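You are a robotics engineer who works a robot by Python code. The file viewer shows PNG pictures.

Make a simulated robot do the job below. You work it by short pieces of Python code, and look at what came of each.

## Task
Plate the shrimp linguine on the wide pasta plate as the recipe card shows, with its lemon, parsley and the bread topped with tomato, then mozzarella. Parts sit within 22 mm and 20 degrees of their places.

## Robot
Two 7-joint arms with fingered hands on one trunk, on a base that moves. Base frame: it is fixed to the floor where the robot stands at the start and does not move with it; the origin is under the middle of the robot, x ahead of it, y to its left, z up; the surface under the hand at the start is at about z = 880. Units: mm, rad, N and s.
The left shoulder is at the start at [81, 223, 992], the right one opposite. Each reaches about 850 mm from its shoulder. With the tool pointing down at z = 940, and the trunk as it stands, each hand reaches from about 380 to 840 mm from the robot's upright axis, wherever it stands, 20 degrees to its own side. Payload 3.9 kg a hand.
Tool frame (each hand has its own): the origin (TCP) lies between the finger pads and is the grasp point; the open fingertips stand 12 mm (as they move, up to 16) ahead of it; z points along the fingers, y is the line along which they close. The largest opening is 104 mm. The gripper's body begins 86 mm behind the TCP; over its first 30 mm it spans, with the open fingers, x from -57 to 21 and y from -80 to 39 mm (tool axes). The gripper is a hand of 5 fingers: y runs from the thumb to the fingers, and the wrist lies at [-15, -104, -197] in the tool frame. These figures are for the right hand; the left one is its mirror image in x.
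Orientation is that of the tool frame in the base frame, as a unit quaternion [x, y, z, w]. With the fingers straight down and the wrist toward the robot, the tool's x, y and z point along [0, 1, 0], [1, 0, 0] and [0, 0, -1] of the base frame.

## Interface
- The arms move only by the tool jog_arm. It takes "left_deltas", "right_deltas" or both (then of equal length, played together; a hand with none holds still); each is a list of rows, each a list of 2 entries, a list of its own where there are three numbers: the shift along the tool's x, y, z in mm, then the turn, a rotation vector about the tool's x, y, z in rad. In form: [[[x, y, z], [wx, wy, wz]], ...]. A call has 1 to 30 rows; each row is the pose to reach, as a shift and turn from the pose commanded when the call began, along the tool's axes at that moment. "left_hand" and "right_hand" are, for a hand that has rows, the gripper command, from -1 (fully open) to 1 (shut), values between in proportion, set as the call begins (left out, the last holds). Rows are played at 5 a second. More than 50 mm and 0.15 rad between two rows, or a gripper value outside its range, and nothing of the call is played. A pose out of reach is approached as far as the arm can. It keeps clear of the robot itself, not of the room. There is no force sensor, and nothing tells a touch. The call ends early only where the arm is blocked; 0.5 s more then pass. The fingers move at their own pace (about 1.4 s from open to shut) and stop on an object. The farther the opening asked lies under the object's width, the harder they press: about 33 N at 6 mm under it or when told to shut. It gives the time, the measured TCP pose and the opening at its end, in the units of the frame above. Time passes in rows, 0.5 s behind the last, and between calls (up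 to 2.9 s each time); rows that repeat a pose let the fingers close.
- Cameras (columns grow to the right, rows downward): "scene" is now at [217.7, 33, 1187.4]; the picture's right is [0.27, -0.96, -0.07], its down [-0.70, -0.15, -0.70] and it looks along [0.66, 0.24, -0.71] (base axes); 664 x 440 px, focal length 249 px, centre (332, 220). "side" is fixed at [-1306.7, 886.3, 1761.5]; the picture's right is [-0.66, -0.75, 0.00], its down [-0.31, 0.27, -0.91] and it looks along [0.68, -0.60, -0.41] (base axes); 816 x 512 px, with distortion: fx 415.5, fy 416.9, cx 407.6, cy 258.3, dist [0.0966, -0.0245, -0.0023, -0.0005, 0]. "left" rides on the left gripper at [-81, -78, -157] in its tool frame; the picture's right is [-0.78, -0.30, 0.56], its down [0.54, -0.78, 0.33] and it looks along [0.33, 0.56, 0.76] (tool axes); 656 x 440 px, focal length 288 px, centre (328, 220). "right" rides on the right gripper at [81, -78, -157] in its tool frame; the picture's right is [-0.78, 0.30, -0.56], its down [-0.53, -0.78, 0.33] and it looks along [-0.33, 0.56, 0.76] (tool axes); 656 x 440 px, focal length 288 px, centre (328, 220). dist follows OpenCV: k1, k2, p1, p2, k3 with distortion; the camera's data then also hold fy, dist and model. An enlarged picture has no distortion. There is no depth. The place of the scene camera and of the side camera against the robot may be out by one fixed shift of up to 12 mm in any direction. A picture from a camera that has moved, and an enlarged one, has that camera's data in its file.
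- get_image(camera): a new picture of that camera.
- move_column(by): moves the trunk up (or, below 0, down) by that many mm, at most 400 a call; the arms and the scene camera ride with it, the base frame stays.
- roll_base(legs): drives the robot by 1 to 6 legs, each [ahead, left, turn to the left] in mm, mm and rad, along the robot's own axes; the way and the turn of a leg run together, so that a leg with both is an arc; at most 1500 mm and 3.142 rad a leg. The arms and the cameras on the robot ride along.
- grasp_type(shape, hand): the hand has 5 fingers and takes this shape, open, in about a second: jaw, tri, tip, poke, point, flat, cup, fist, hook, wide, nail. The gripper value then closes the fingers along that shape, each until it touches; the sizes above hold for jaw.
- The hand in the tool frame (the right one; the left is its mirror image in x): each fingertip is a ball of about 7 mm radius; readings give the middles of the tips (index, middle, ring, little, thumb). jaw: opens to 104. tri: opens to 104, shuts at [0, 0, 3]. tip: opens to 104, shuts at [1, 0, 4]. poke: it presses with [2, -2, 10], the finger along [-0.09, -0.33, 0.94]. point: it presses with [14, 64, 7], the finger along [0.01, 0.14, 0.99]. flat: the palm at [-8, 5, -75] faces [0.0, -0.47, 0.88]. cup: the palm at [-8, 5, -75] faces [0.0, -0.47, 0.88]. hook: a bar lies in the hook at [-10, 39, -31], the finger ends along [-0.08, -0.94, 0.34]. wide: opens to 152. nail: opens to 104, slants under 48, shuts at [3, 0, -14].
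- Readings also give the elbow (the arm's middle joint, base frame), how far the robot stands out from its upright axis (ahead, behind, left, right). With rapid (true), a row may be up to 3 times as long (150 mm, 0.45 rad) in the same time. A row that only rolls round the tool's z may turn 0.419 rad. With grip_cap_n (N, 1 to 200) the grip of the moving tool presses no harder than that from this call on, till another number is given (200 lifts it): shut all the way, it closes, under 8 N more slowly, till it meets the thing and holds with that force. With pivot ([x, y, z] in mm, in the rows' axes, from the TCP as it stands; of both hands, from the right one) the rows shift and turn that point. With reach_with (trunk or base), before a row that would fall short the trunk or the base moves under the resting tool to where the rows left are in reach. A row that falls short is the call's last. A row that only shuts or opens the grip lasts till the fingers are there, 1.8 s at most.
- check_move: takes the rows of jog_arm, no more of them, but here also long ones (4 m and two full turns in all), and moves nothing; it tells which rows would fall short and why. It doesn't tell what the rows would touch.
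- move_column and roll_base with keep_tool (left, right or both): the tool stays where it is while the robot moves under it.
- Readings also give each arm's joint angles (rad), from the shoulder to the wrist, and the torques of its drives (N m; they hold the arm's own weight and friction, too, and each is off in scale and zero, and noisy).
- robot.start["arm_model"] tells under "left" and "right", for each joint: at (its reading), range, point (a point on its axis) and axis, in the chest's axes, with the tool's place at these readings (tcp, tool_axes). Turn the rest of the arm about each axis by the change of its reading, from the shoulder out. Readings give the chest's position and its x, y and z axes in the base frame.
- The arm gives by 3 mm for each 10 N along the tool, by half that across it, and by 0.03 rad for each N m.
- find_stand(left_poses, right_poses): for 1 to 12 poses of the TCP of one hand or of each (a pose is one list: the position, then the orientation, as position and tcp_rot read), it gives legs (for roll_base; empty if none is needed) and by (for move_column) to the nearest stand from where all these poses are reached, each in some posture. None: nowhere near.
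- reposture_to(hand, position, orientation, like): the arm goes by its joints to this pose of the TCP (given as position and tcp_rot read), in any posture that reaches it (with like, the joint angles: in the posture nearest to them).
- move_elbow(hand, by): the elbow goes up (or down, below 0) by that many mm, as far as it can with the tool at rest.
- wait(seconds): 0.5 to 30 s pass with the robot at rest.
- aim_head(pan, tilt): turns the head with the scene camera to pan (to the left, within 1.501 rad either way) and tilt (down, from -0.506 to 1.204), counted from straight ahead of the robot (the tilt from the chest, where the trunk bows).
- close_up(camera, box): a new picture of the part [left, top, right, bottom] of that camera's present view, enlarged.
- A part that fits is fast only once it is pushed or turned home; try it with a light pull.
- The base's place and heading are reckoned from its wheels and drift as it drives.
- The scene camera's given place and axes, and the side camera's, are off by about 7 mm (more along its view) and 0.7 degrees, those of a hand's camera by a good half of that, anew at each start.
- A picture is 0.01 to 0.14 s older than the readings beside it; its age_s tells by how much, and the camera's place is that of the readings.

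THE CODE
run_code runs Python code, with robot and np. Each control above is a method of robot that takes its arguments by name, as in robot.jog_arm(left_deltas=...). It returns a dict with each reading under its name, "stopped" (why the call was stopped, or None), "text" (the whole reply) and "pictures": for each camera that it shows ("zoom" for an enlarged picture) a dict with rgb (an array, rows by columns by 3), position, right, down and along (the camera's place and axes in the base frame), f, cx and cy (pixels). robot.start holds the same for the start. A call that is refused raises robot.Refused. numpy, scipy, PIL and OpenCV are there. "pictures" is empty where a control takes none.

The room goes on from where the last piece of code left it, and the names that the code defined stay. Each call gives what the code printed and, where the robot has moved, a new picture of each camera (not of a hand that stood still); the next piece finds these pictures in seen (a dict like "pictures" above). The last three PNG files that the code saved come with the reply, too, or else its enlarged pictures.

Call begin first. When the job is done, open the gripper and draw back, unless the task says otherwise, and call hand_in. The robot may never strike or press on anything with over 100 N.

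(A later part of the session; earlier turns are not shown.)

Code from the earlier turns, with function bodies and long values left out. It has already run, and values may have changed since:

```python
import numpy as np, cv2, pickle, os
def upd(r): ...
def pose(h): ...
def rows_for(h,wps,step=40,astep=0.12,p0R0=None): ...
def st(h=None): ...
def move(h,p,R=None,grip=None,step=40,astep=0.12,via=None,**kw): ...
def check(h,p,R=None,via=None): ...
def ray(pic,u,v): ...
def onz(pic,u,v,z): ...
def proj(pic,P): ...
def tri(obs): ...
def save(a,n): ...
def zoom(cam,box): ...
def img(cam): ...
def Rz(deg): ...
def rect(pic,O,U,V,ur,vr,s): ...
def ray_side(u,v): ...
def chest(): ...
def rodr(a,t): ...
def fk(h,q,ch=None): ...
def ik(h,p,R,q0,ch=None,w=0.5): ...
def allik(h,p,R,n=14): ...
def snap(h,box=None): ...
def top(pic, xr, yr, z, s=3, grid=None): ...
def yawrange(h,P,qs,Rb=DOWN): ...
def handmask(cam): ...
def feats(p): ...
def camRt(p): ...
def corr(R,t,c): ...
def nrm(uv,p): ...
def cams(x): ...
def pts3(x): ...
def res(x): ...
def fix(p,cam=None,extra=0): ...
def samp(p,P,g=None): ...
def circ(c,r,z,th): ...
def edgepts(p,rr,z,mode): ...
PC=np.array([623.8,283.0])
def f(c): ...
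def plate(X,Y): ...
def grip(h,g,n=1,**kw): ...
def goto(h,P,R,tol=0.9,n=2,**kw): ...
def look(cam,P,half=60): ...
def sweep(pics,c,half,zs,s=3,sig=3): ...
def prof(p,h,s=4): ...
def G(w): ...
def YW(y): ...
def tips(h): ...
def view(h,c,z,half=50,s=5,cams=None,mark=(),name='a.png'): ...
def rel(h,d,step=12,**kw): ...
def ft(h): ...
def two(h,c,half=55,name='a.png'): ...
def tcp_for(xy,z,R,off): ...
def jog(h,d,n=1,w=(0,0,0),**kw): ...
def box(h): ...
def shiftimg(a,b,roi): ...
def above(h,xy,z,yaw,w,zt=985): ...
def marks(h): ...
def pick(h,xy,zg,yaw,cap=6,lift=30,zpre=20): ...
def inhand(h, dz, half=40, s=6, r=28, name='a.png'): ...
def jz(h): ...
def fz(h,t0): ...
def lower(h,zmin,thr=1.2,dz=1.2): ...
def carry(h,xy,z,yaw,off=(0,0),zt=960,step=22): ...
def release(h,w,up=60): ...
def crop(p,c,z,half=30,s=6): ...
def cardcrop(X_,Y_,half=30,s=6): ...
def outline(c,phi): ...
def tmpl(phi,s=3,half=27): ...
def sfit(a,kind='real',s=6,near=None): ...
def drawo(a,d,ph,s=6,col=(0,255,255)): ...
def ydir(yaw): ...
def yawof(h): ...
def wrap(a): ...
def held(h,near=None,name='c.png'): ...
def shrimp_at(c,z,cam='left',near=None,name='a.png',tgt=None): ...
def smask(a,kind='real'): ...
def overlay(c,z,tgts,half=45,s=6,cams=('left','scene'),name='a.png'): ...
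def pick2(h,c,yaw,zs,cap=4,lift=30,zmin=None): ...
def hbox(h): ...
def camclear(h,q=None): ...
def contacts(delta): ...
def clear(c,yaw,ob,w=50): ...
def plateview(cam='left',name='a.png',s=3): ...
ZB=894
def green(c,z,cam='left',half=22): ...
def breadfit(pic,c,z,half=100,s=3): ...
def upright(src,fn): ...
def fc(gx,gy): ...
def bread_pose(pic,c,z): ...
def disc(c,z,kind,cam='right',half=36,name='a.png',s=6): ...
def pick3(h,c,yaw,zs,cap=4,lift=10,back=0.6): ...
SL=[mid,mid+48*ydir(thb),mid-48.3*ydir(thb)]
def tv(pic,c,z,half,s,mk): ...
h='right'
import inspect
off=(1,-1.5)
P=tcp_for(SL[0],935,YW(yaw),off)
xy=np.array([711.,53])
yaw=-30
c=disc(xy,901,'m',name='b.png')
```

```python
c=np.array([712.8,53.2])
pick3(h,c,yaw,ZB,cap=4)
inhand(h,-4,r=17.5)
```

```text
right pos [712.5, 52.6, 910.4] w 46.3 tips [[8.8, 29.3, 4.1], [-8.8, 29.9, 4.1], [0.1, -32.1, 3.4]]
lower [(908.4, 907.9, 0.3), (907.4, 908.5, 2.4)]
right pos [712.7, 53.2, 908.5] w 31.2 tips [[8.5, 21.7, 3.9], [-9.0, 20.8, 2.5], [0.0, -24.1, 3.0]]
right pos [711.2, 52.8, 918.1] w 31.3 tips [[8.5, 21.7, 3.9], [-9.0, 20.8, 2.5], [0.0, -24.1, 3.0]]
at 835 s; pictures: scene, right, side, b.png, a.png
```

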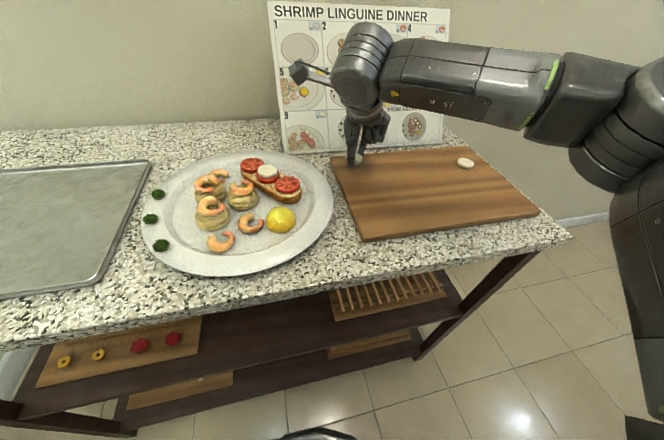

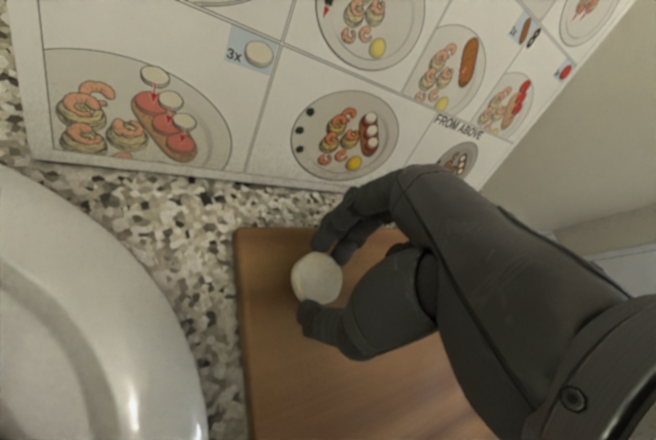

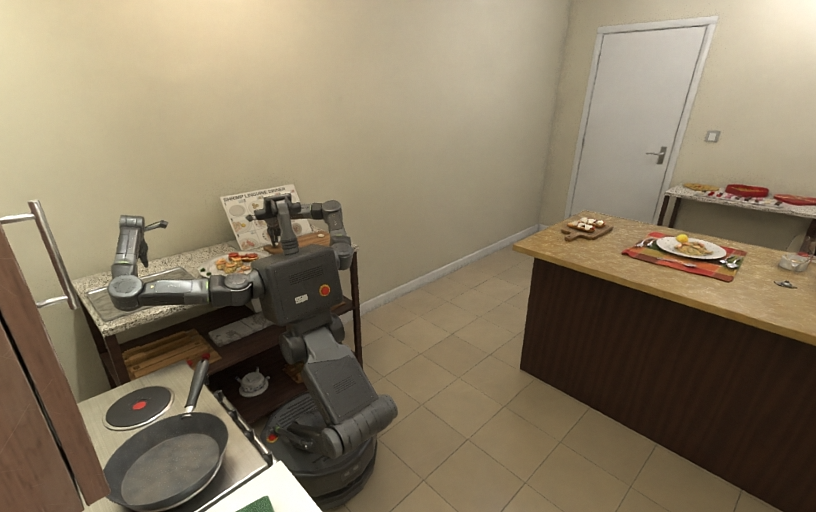

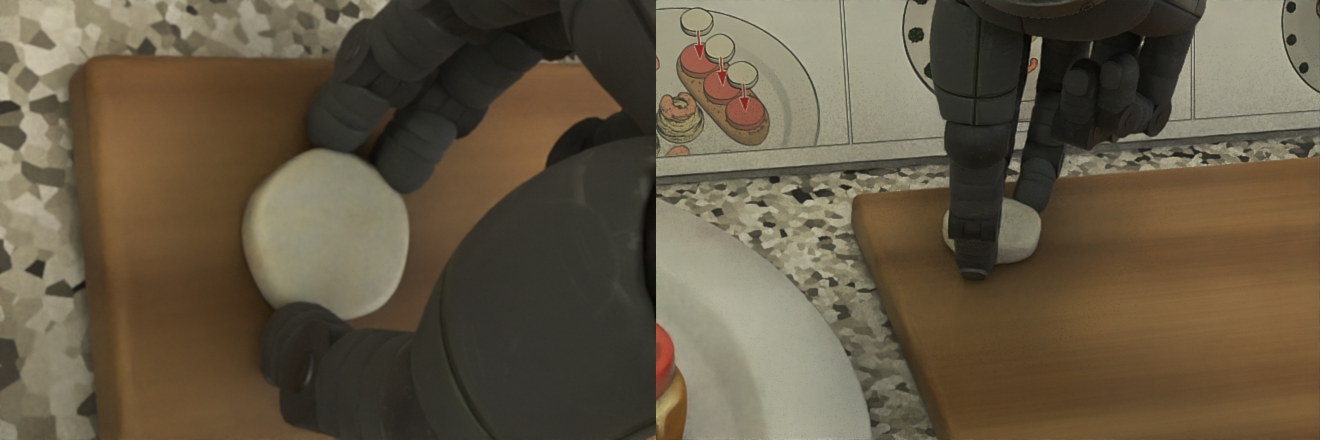

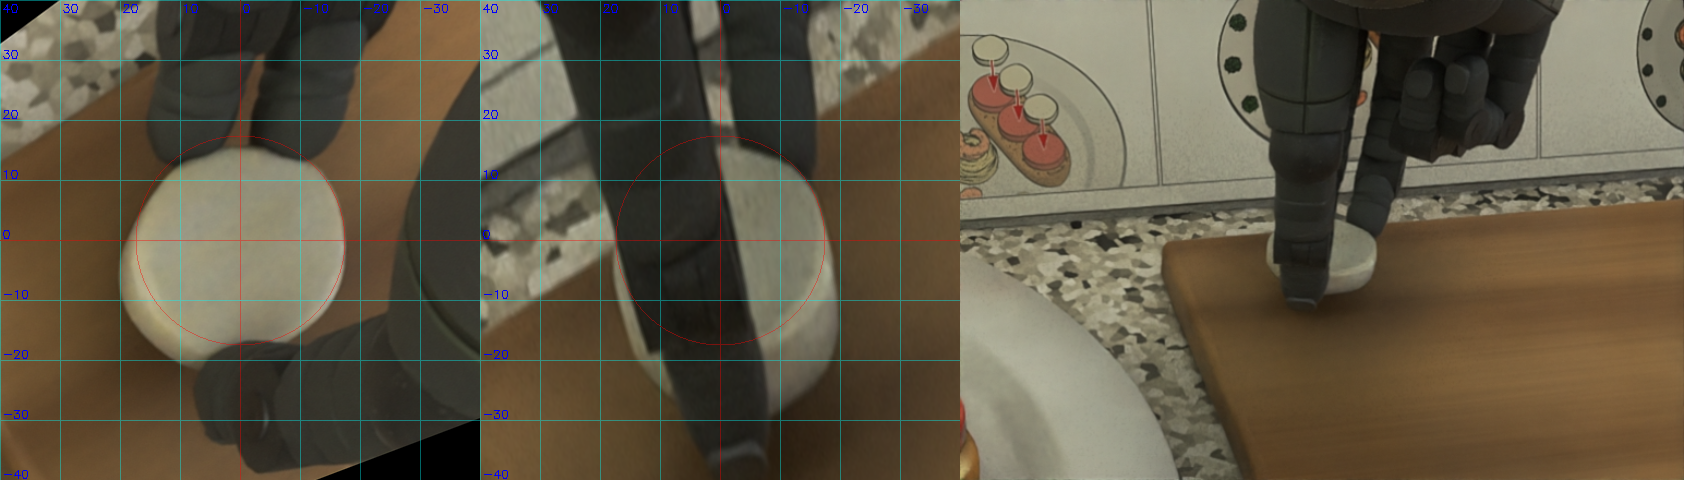

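```python
off=(0,-2);yaw=-40
SL[1]=np.array([702.6,267.8])
carry(h,SL[1],947,yaw,off,zt=957,step=18)
P=tcp_for(SL[1],935.5,YW(yaw),off);print(P)
goto(h,P,YW(yaw),step=7,tol=1.0);ft(h)
two(h,np.r_[SL[1],920],55,name='a.png')
```

```text
right pos [705.1, 266.7, 947.9] w 31.3 tips [[8.5, 21.7, 3.9], [-9.0, 20.8, 2.5], [0.0, -24.1, 3.0]]
[704.13 266.51 935.5 ]
right pos [702.2, 266.9, 934.1] w 31.3 tips [[8.5, 21.7, 3.9], [-9.0, 20.8, 2.5], [0.0, -24.1, 3.0]]
at 842 s; pictures: scene, right, side, a.png
```

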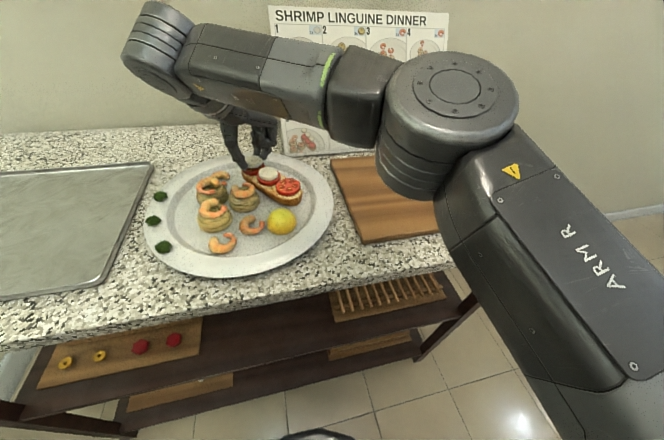

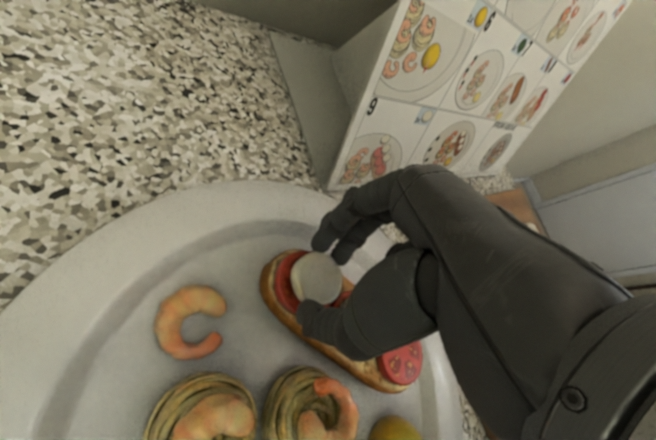

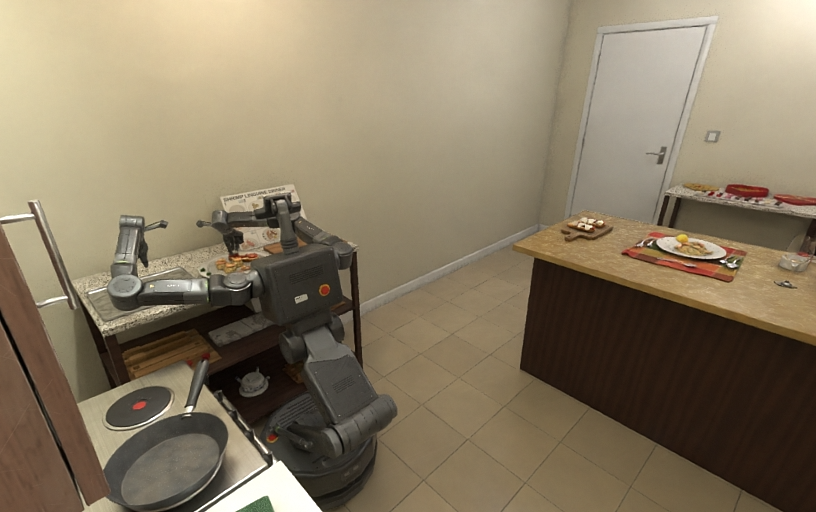

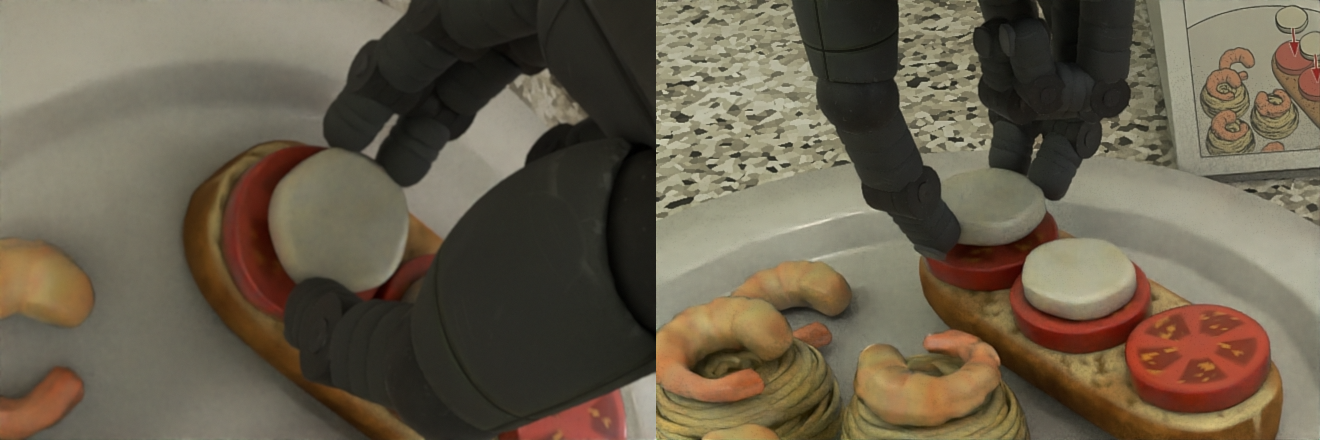

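```python
lower(h,927.5,thr=1.2,dz=1.0);ft(h)
jog(h,[0,0,-1.2])
release(h,44,60)
two(h,np.r_[SL[0],920],70,name='c.png')
xy=np.array([688.,-206]);yaw=-15
above(h,xy,965,yaw,47,zt=990)
c=disc(xy,901,'m',name='b.png')
view(h,c,901,half=45,mark=[(*c,17.5)]);
```

```text
lower [(932.1, 932.4, -0.1), (931.1, 930.5, -0.4), (930.1, 930.2, 0.2), (929.1, 930.0, 0.6), (928.1, 929.6, 2.0)]
right pos [702.7, 266.1, 929.6] w 31.5 tips [[8.5, 21.7, 3.9], [-9.0, 20.8, 2.5], [0.0, -24.1, 3.0]]
right pos [702.8, 266.5, 929.5] w 43.7 tips [[8.8, 28.9, 3.8], [-9.3, 29.8, 3.2], [-0.2, -30.3, 3.3]]
right pos [687.8, -206.1, 965.2] w 46.9 tips [[8.3, 31.6, 4.2], [-9.5, 31.0, 3.8], [0.4, -31.1, 3.5]]
disc [ 682.4  -209.32] dia 35.7
at 855 s; pictures: scene, right, side, c.png, b.png, a.png
```

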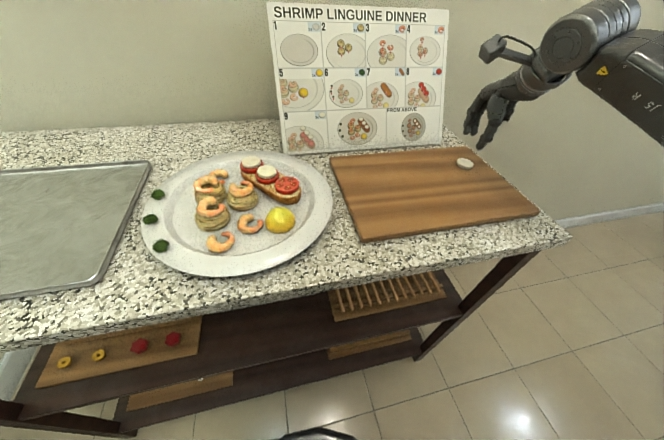

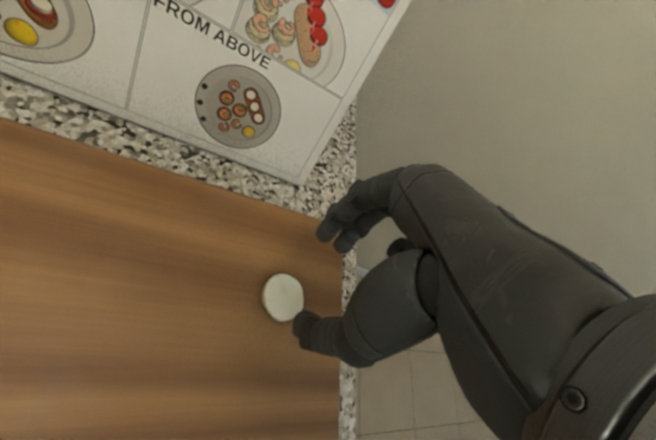

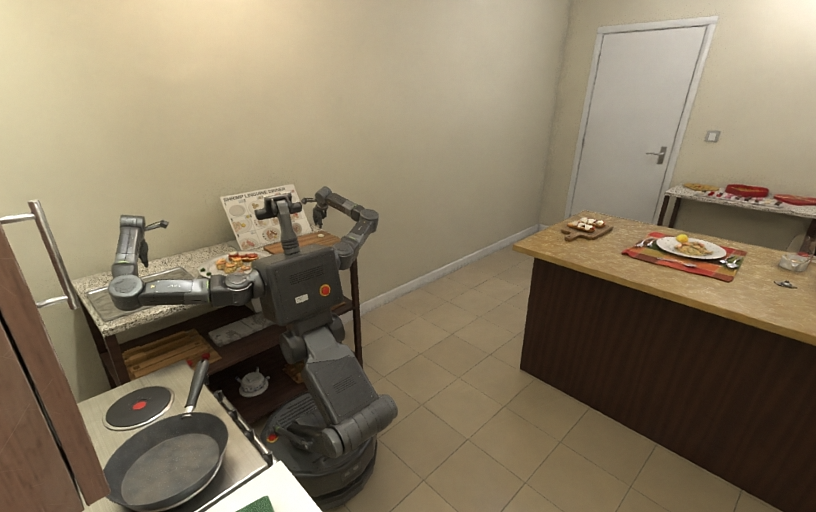

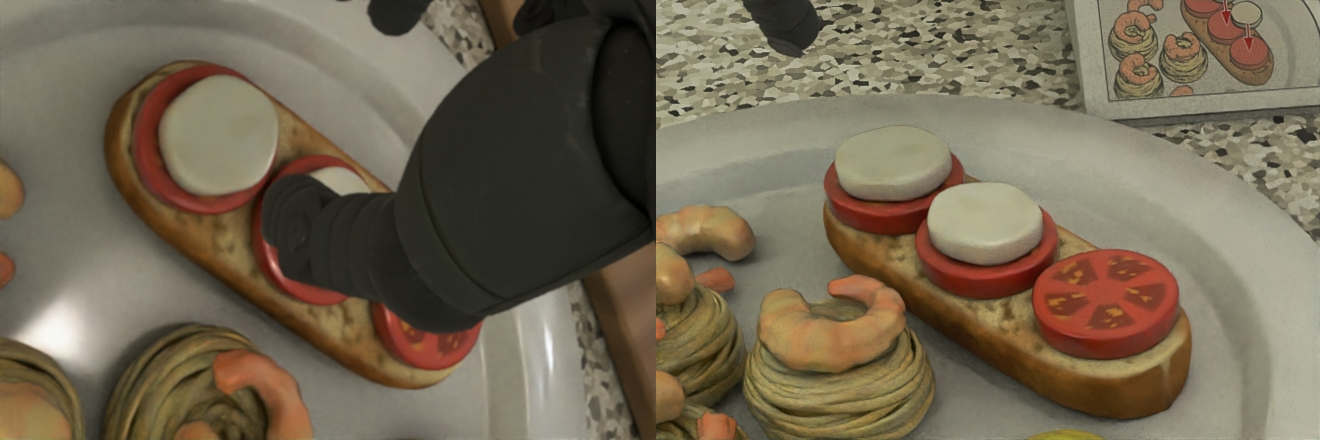

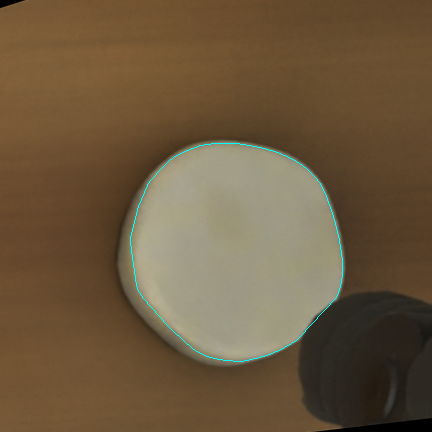

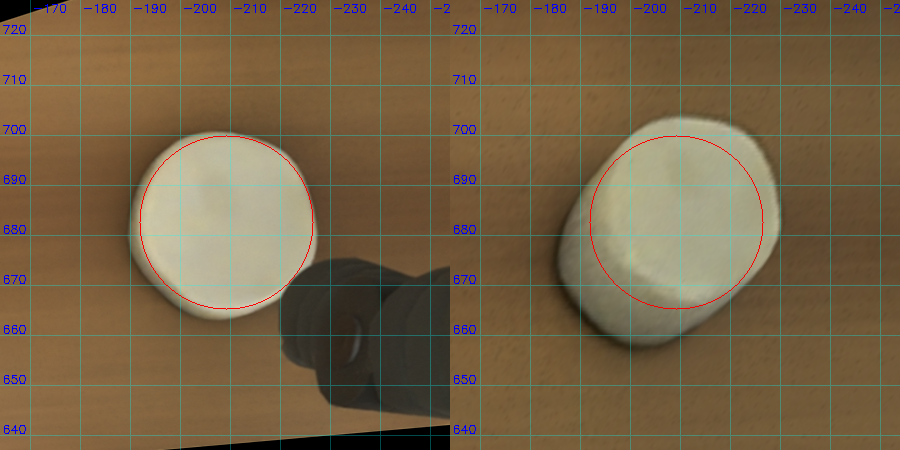

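```python
c=np.array([682.2,-208.8])
pick3(h,c,yaw,ZB,cap=4)
inhand(h,-4,r=17.5)
```

```text
right pos [682.7, -208.4, 911.7] w 46.9 tips [[8.3, 31.6, 4.2], [-9.5, 31.0, 3.8], [0.4, -31.1, 3.5]]
lower [(909.7, 910.3, -0.1), (908.7, 909.2, -0.4), (907.7, 909.2, 0.4), (906.7, 909.0, 1.3), (905.7, 908.0, 4.3)]
right pos [682.7, -208.2, 907.2] w 30.9 tips [[8.5, 18.9, 3.6], [-8.5, 20.0, 3.0], [0.3, -25.8, 3.0]]
right pos [683.5, -208.6, 916.4] w 30.5 tips [[8.5, 20.5, 3.8], [-8.5, 20.0, 3.0], [0.3, -25.8, 3.0]]
at 865 s; pictures: scene, right, side, b.png, a.png
```

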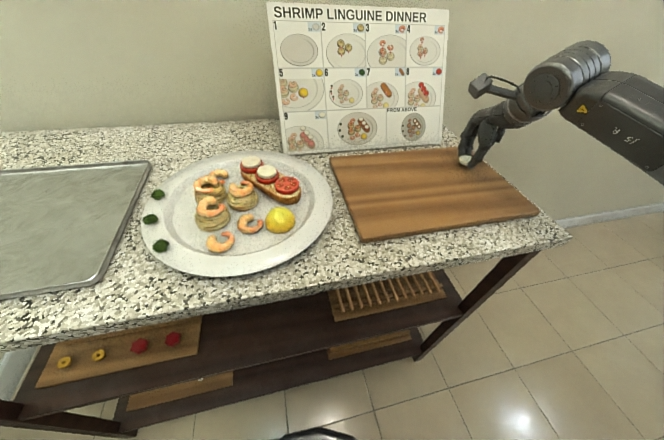

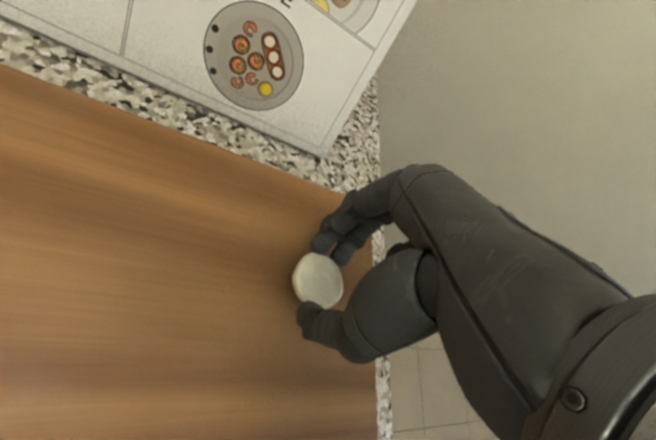

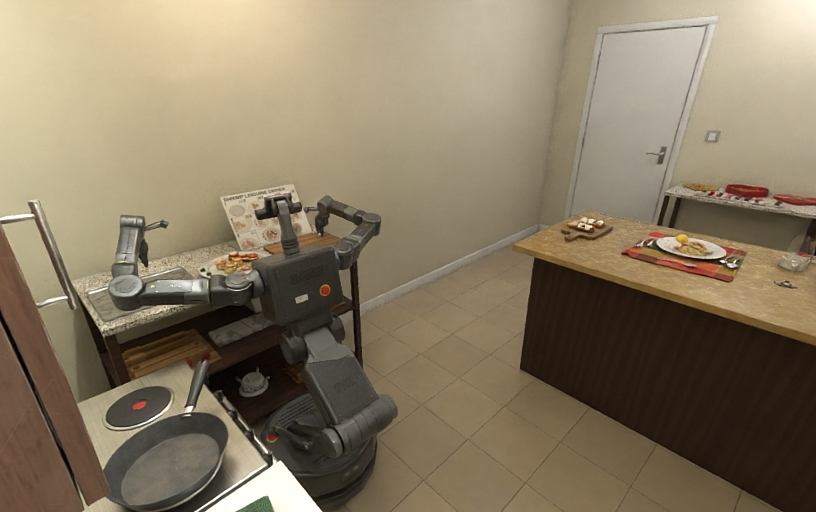

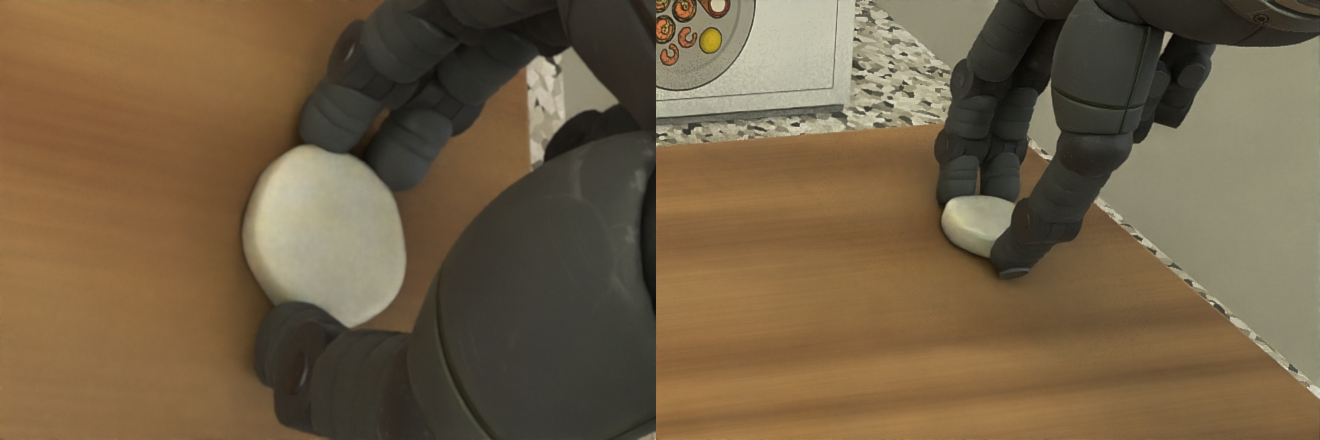

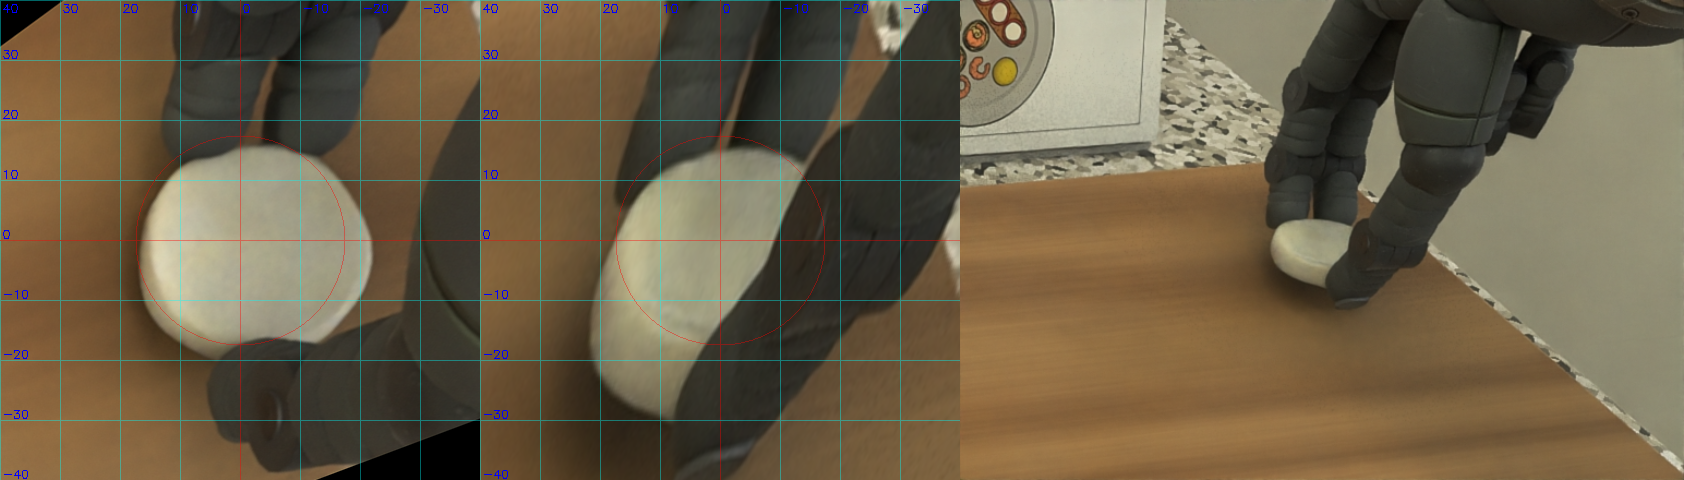

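```python
off=(0,-2.3);yaw=-42
p,R=pose(h)
move(h,np.r_[660,0,957],YW(-25),via=[(np.r_[p[:2],957],R)],step=18,astep=0.08);ft(h)
carry(h,SL[2],947,yaw,off,zt=957,step=16)
P=tcp_for(SL[2],935.5,YW(yaw),off);print(P)
goto(h,P,YW(yaw),step=7,tol=1.0);ft(h)
two(h,np.r_[SL[2],920],55,name='a.png')
```

```text
right pos [658.4, 0.7, 954.6] w 28.7 tips [[9.2, 19.4, 3.6], [-8.5, 20.0, 3.0], [0.3, -25.8, 3.0]]
right pos [633.2, 200.6, 948.1] w 29.0 tips [[8.2, 19.8, 4.3], [-9.4, 19.8, 3.7], [1.4, -25.5, 3.4]]
[633.01 200.96 935.5 ]
right pos [632.5, 201.0, 935.4] w 28.9 tips [[9.4, 19.2, 3.7], [-9.4, 19.8, 3.7], [0.0, -24.4, 3.3]]
at 875 s; pictures: scene, right, side, a.png
```

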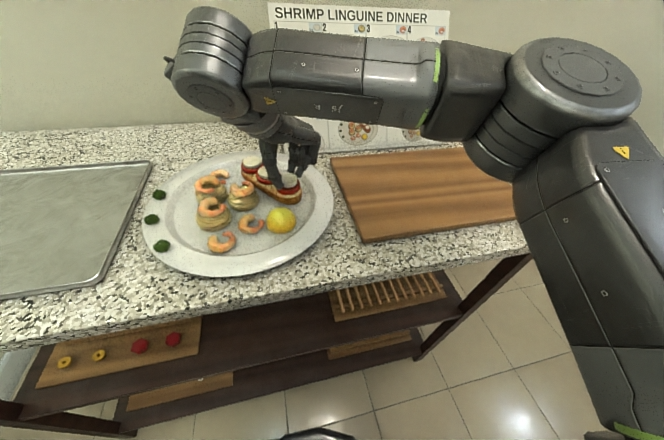

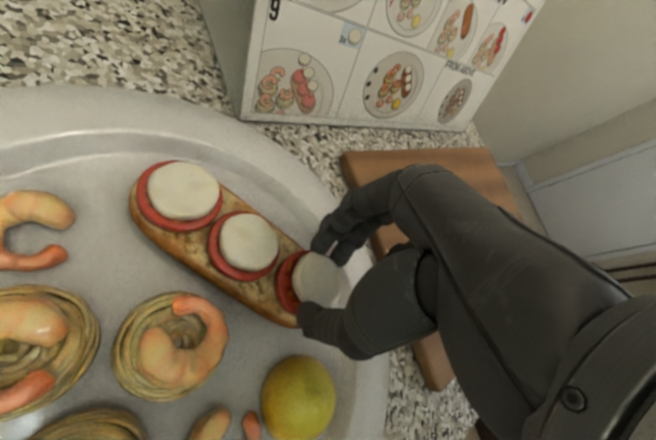

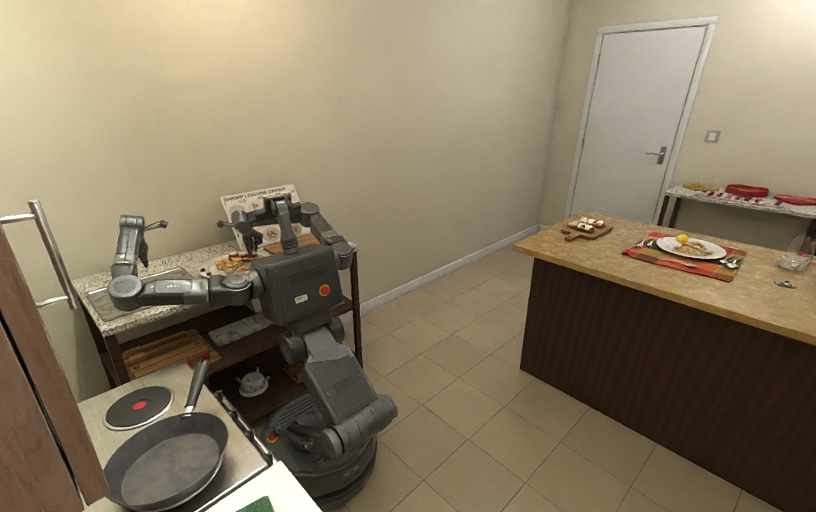

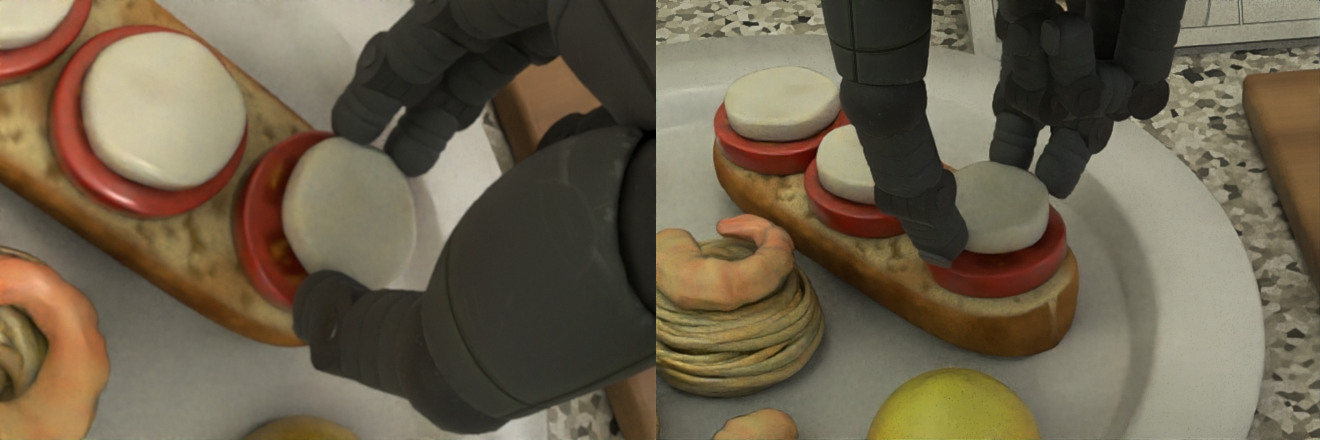

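```python
lower(h,927.5,thr=1.2,dz=1.0);ft(h)
two(h,np.r_[SL[2],920],45,name='a.png')
```

```text
lower [(933.4, 933.0, 0.2), (932.4, 933.0, -0.2), (931.4, 931.5, -0.1), (930.4, 929.8, 0.2), (929.4, 929.7, 0.4), (928.4, 929.2, 2.0)]
right pos [632.7, 201.0, 929.2] w 29.8 tips [[9.4, 19.2, 3.7], [-9.1, 19.6, 3.4], [-0.1, -24.0, 3.4]]
at 879 s; pictures: scene, right, side, a.png
```

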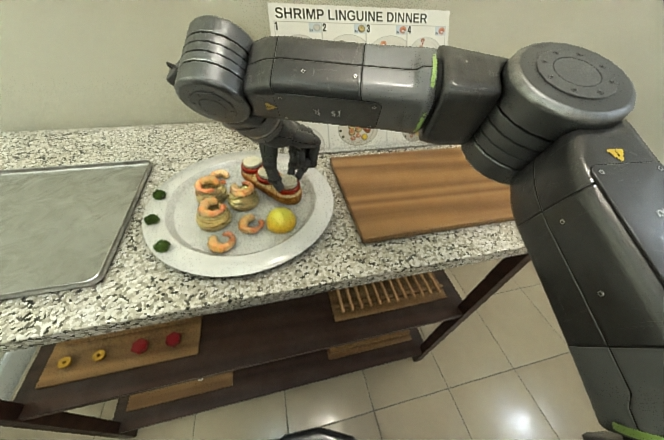

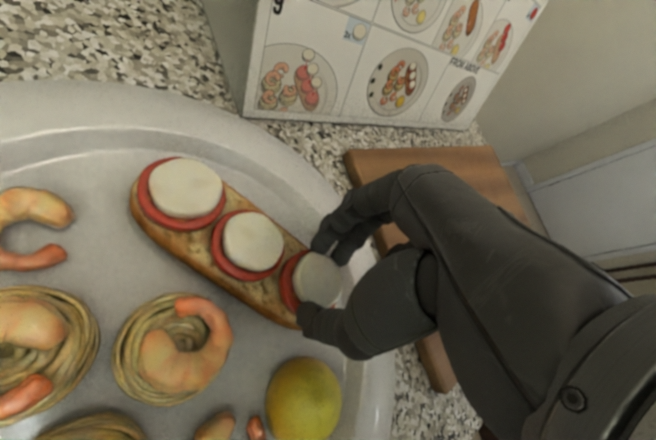

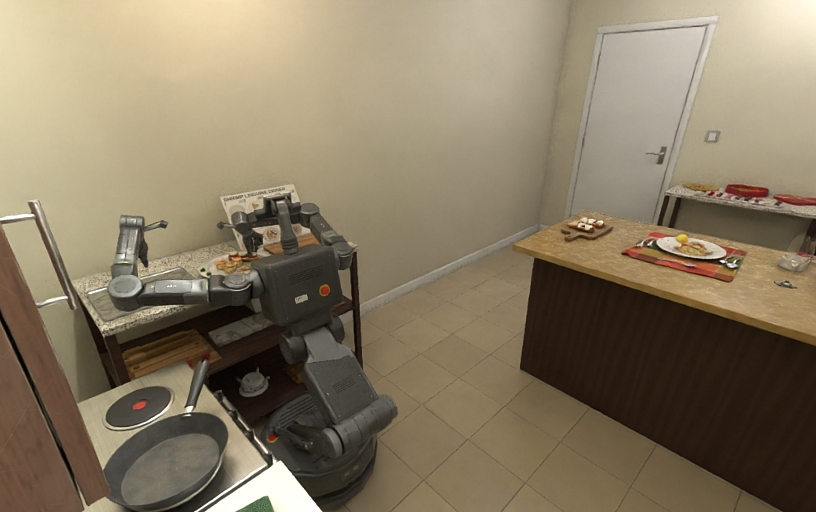

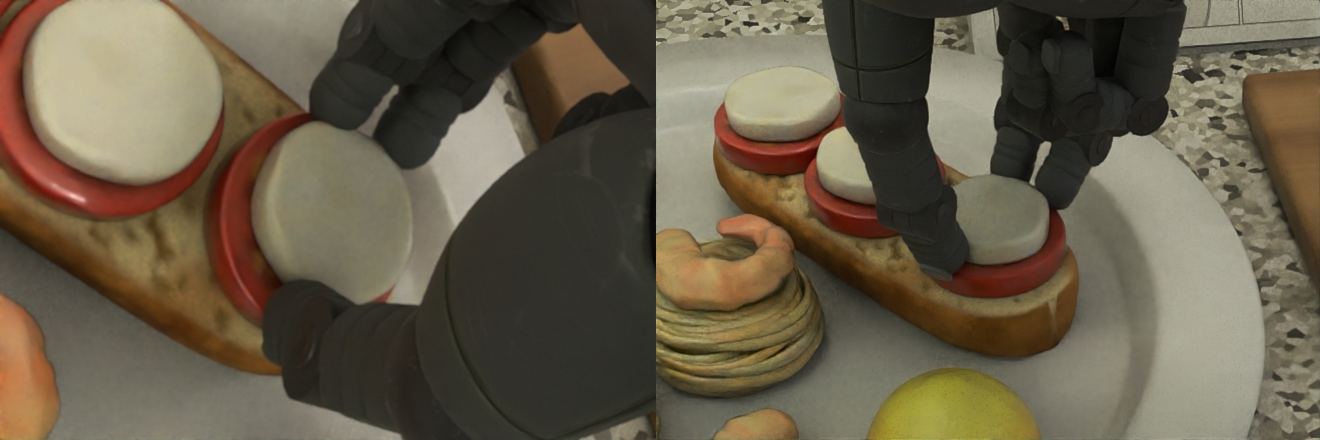

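```python
jog(h,[0,0,-1.2])
release(h,44,60)
goto(h,np.r_[640,170,1040],YW(-25),step=20);ft(h)
pz=plateview('right')
ps=look('scene',(*PC,895),190);save(ps['rgb'],'b.png')
```

```text
right pos [632.6, 202.1, 928.8] w 42.6 tips [[8.7, 29.2, 4.2], [-8.4, 28.8, 3.4], [-0.8, -29.8, 3.6]]
right pos [640.6, 170.7, 1039.3] w 42.2 tips [[8.7, 29.2, 4.2], [-8.4, 28.8, 3.4], [-0.8, -29.8, 3.6]]
at 885 s; pictures: scene, right, side, a.png, b.png
```

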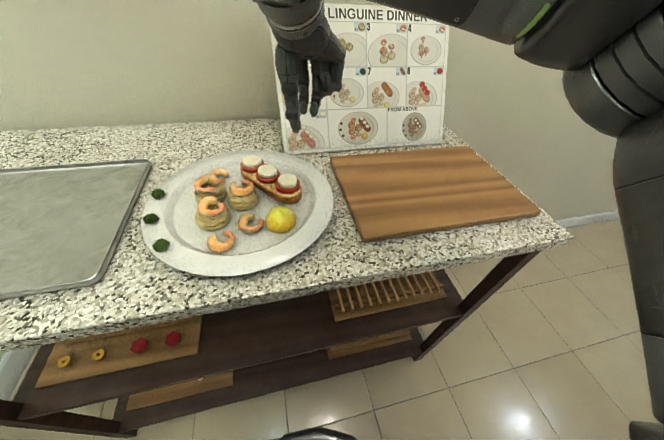

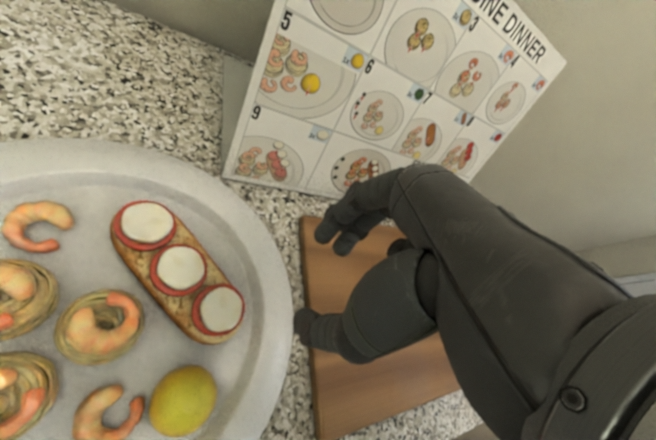

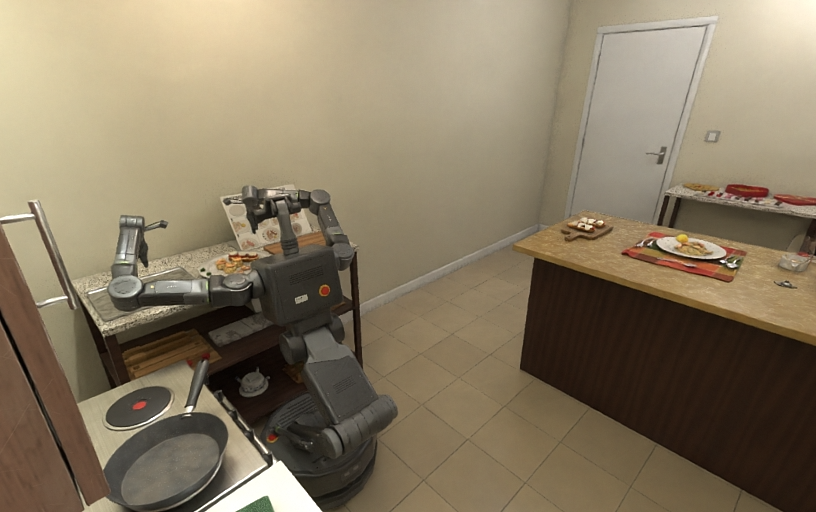

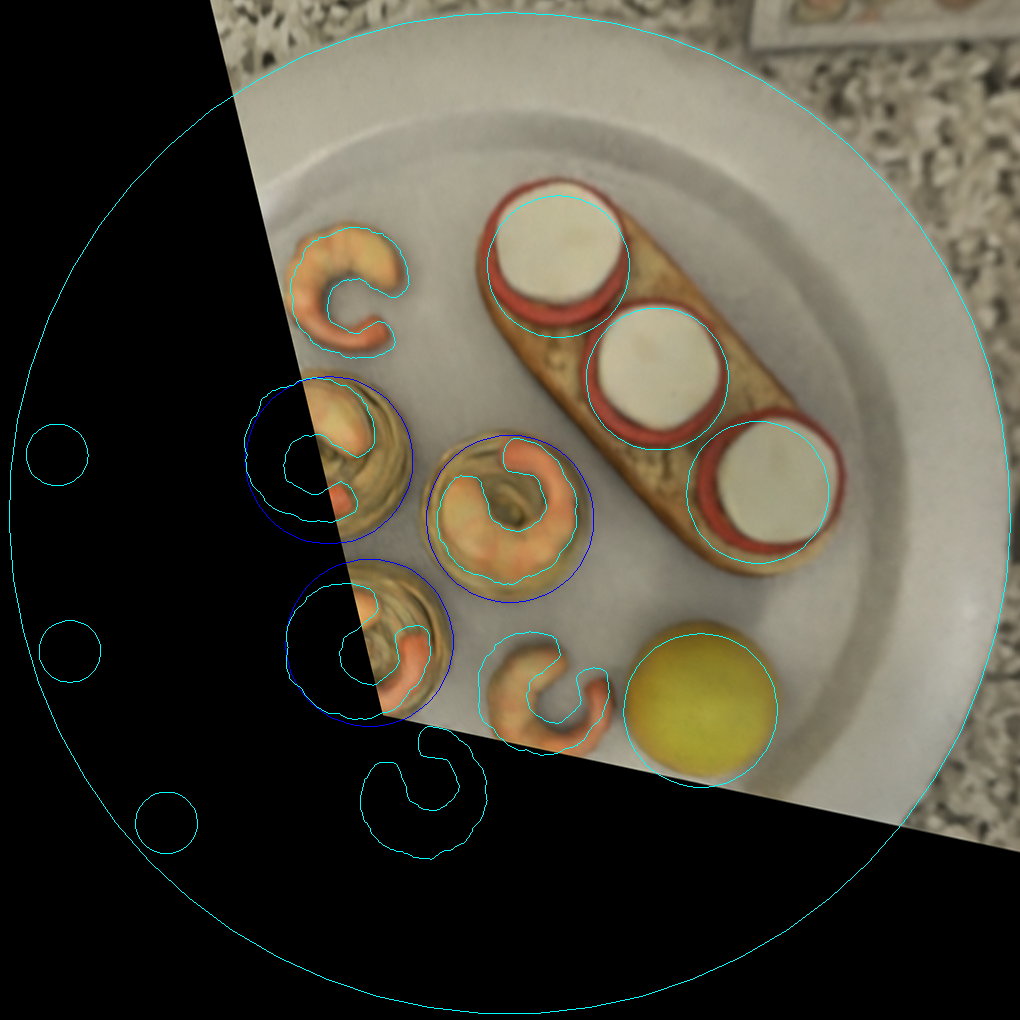

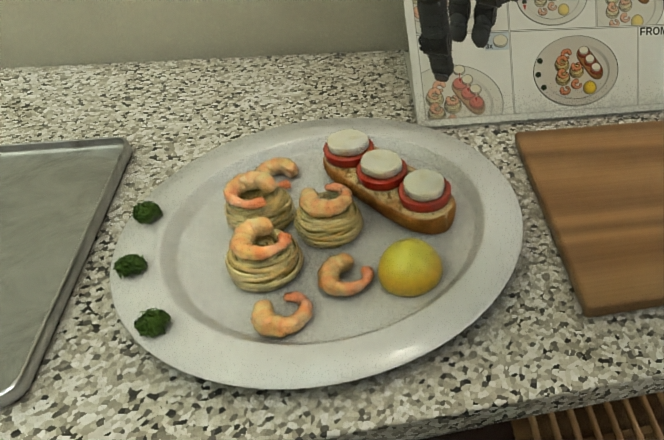

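```python
r=goto(h,np.r_[520,230,1130],YW(-20),step=25);ft(h);print(r['stopped'])
pz=plateview('right')
```

```text
right pos [519.4, 229.8, 1130.1] w 42.2 tips [[8.7, 29.2, 4.2], [-8.4, 28.8, 3.4], [-0.8, -29.8, 3.6]]
None
at 888 s; pictures: scene, right, side, a.png
```

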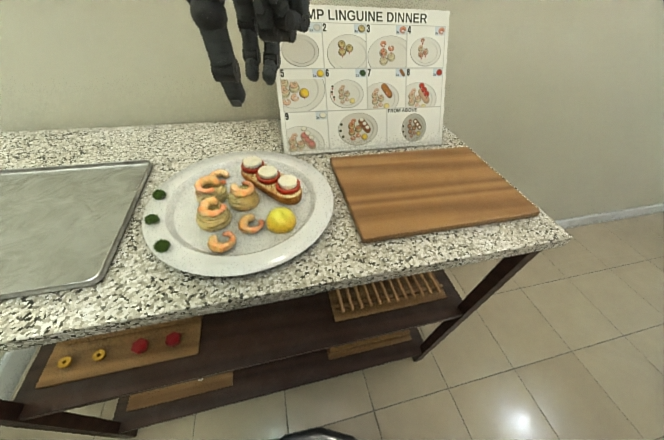

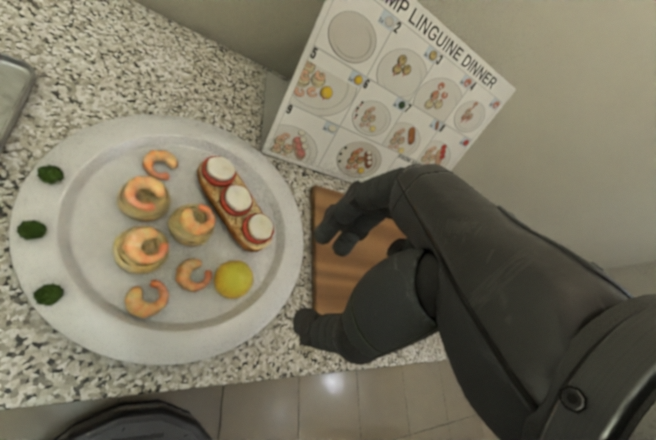

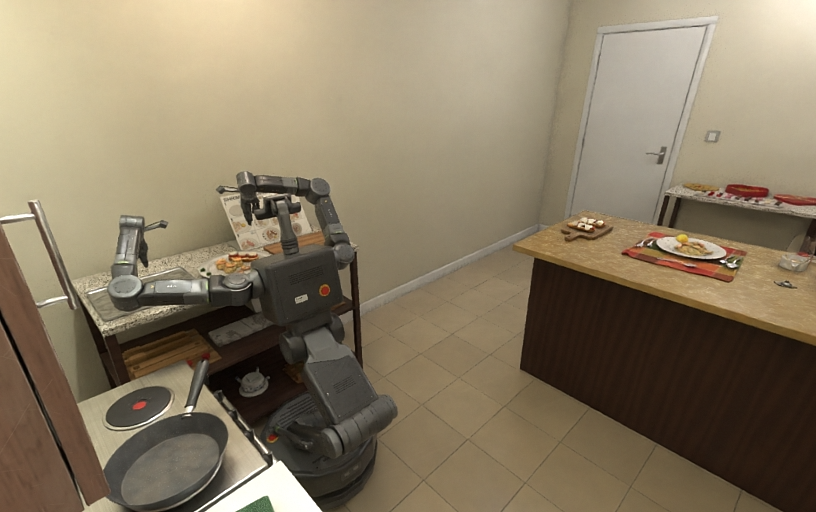

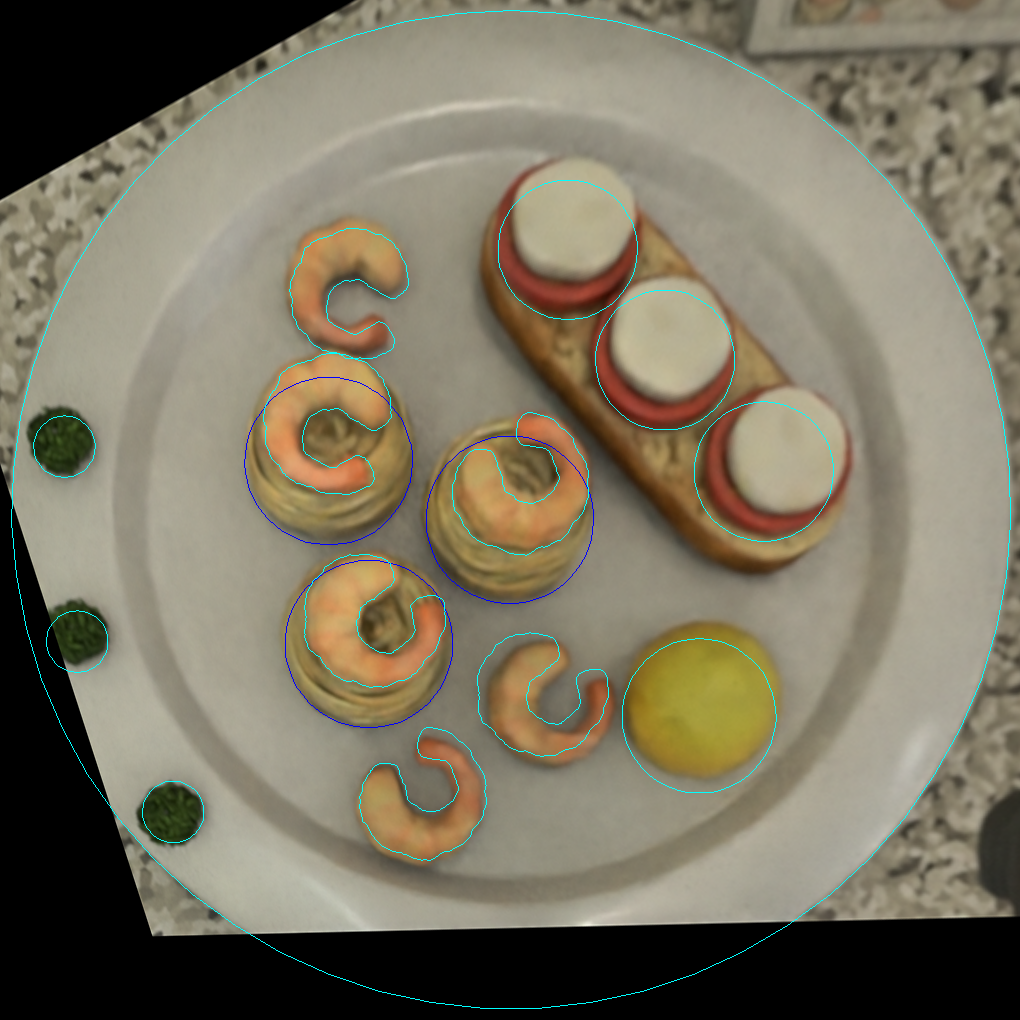

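```python
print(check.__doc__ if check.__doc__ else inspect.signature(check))
r=goto(h,np.r_[560,-120,1090],YW(-10),step=30);ft(h);print(r['stopped'])
grip('right',-1,4)
print(pose('left')[0])
grip('left',-1,4)
upd(robot.wait(seconds=3))
ft('right');ft('left')
z=robot.close_up(camera='scene',box=[325,100,450,155]);save(z['pictures']['zoom']['rgb'],'a.png')
z=robot.close_up(camera='scene',box=[130,140,345,285]);save(z['pictures']['zoom']['rgb'],'b.png')
```

```text
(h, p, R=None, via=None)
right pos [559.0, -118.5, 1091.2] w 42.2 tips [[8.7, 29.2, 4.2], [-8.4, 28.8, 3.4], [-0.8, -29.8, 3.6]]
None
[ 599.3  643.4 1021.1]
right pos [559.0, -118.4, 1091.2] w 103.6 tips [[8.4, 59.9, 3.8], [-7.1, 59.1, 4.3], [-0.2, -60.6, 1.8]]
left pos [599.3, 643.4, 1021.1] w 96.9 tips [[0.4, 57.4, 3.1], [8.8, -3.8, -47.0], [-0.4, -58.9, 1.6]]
at 900 s; pictures: scene, right, left, side, a.png, b.png
```

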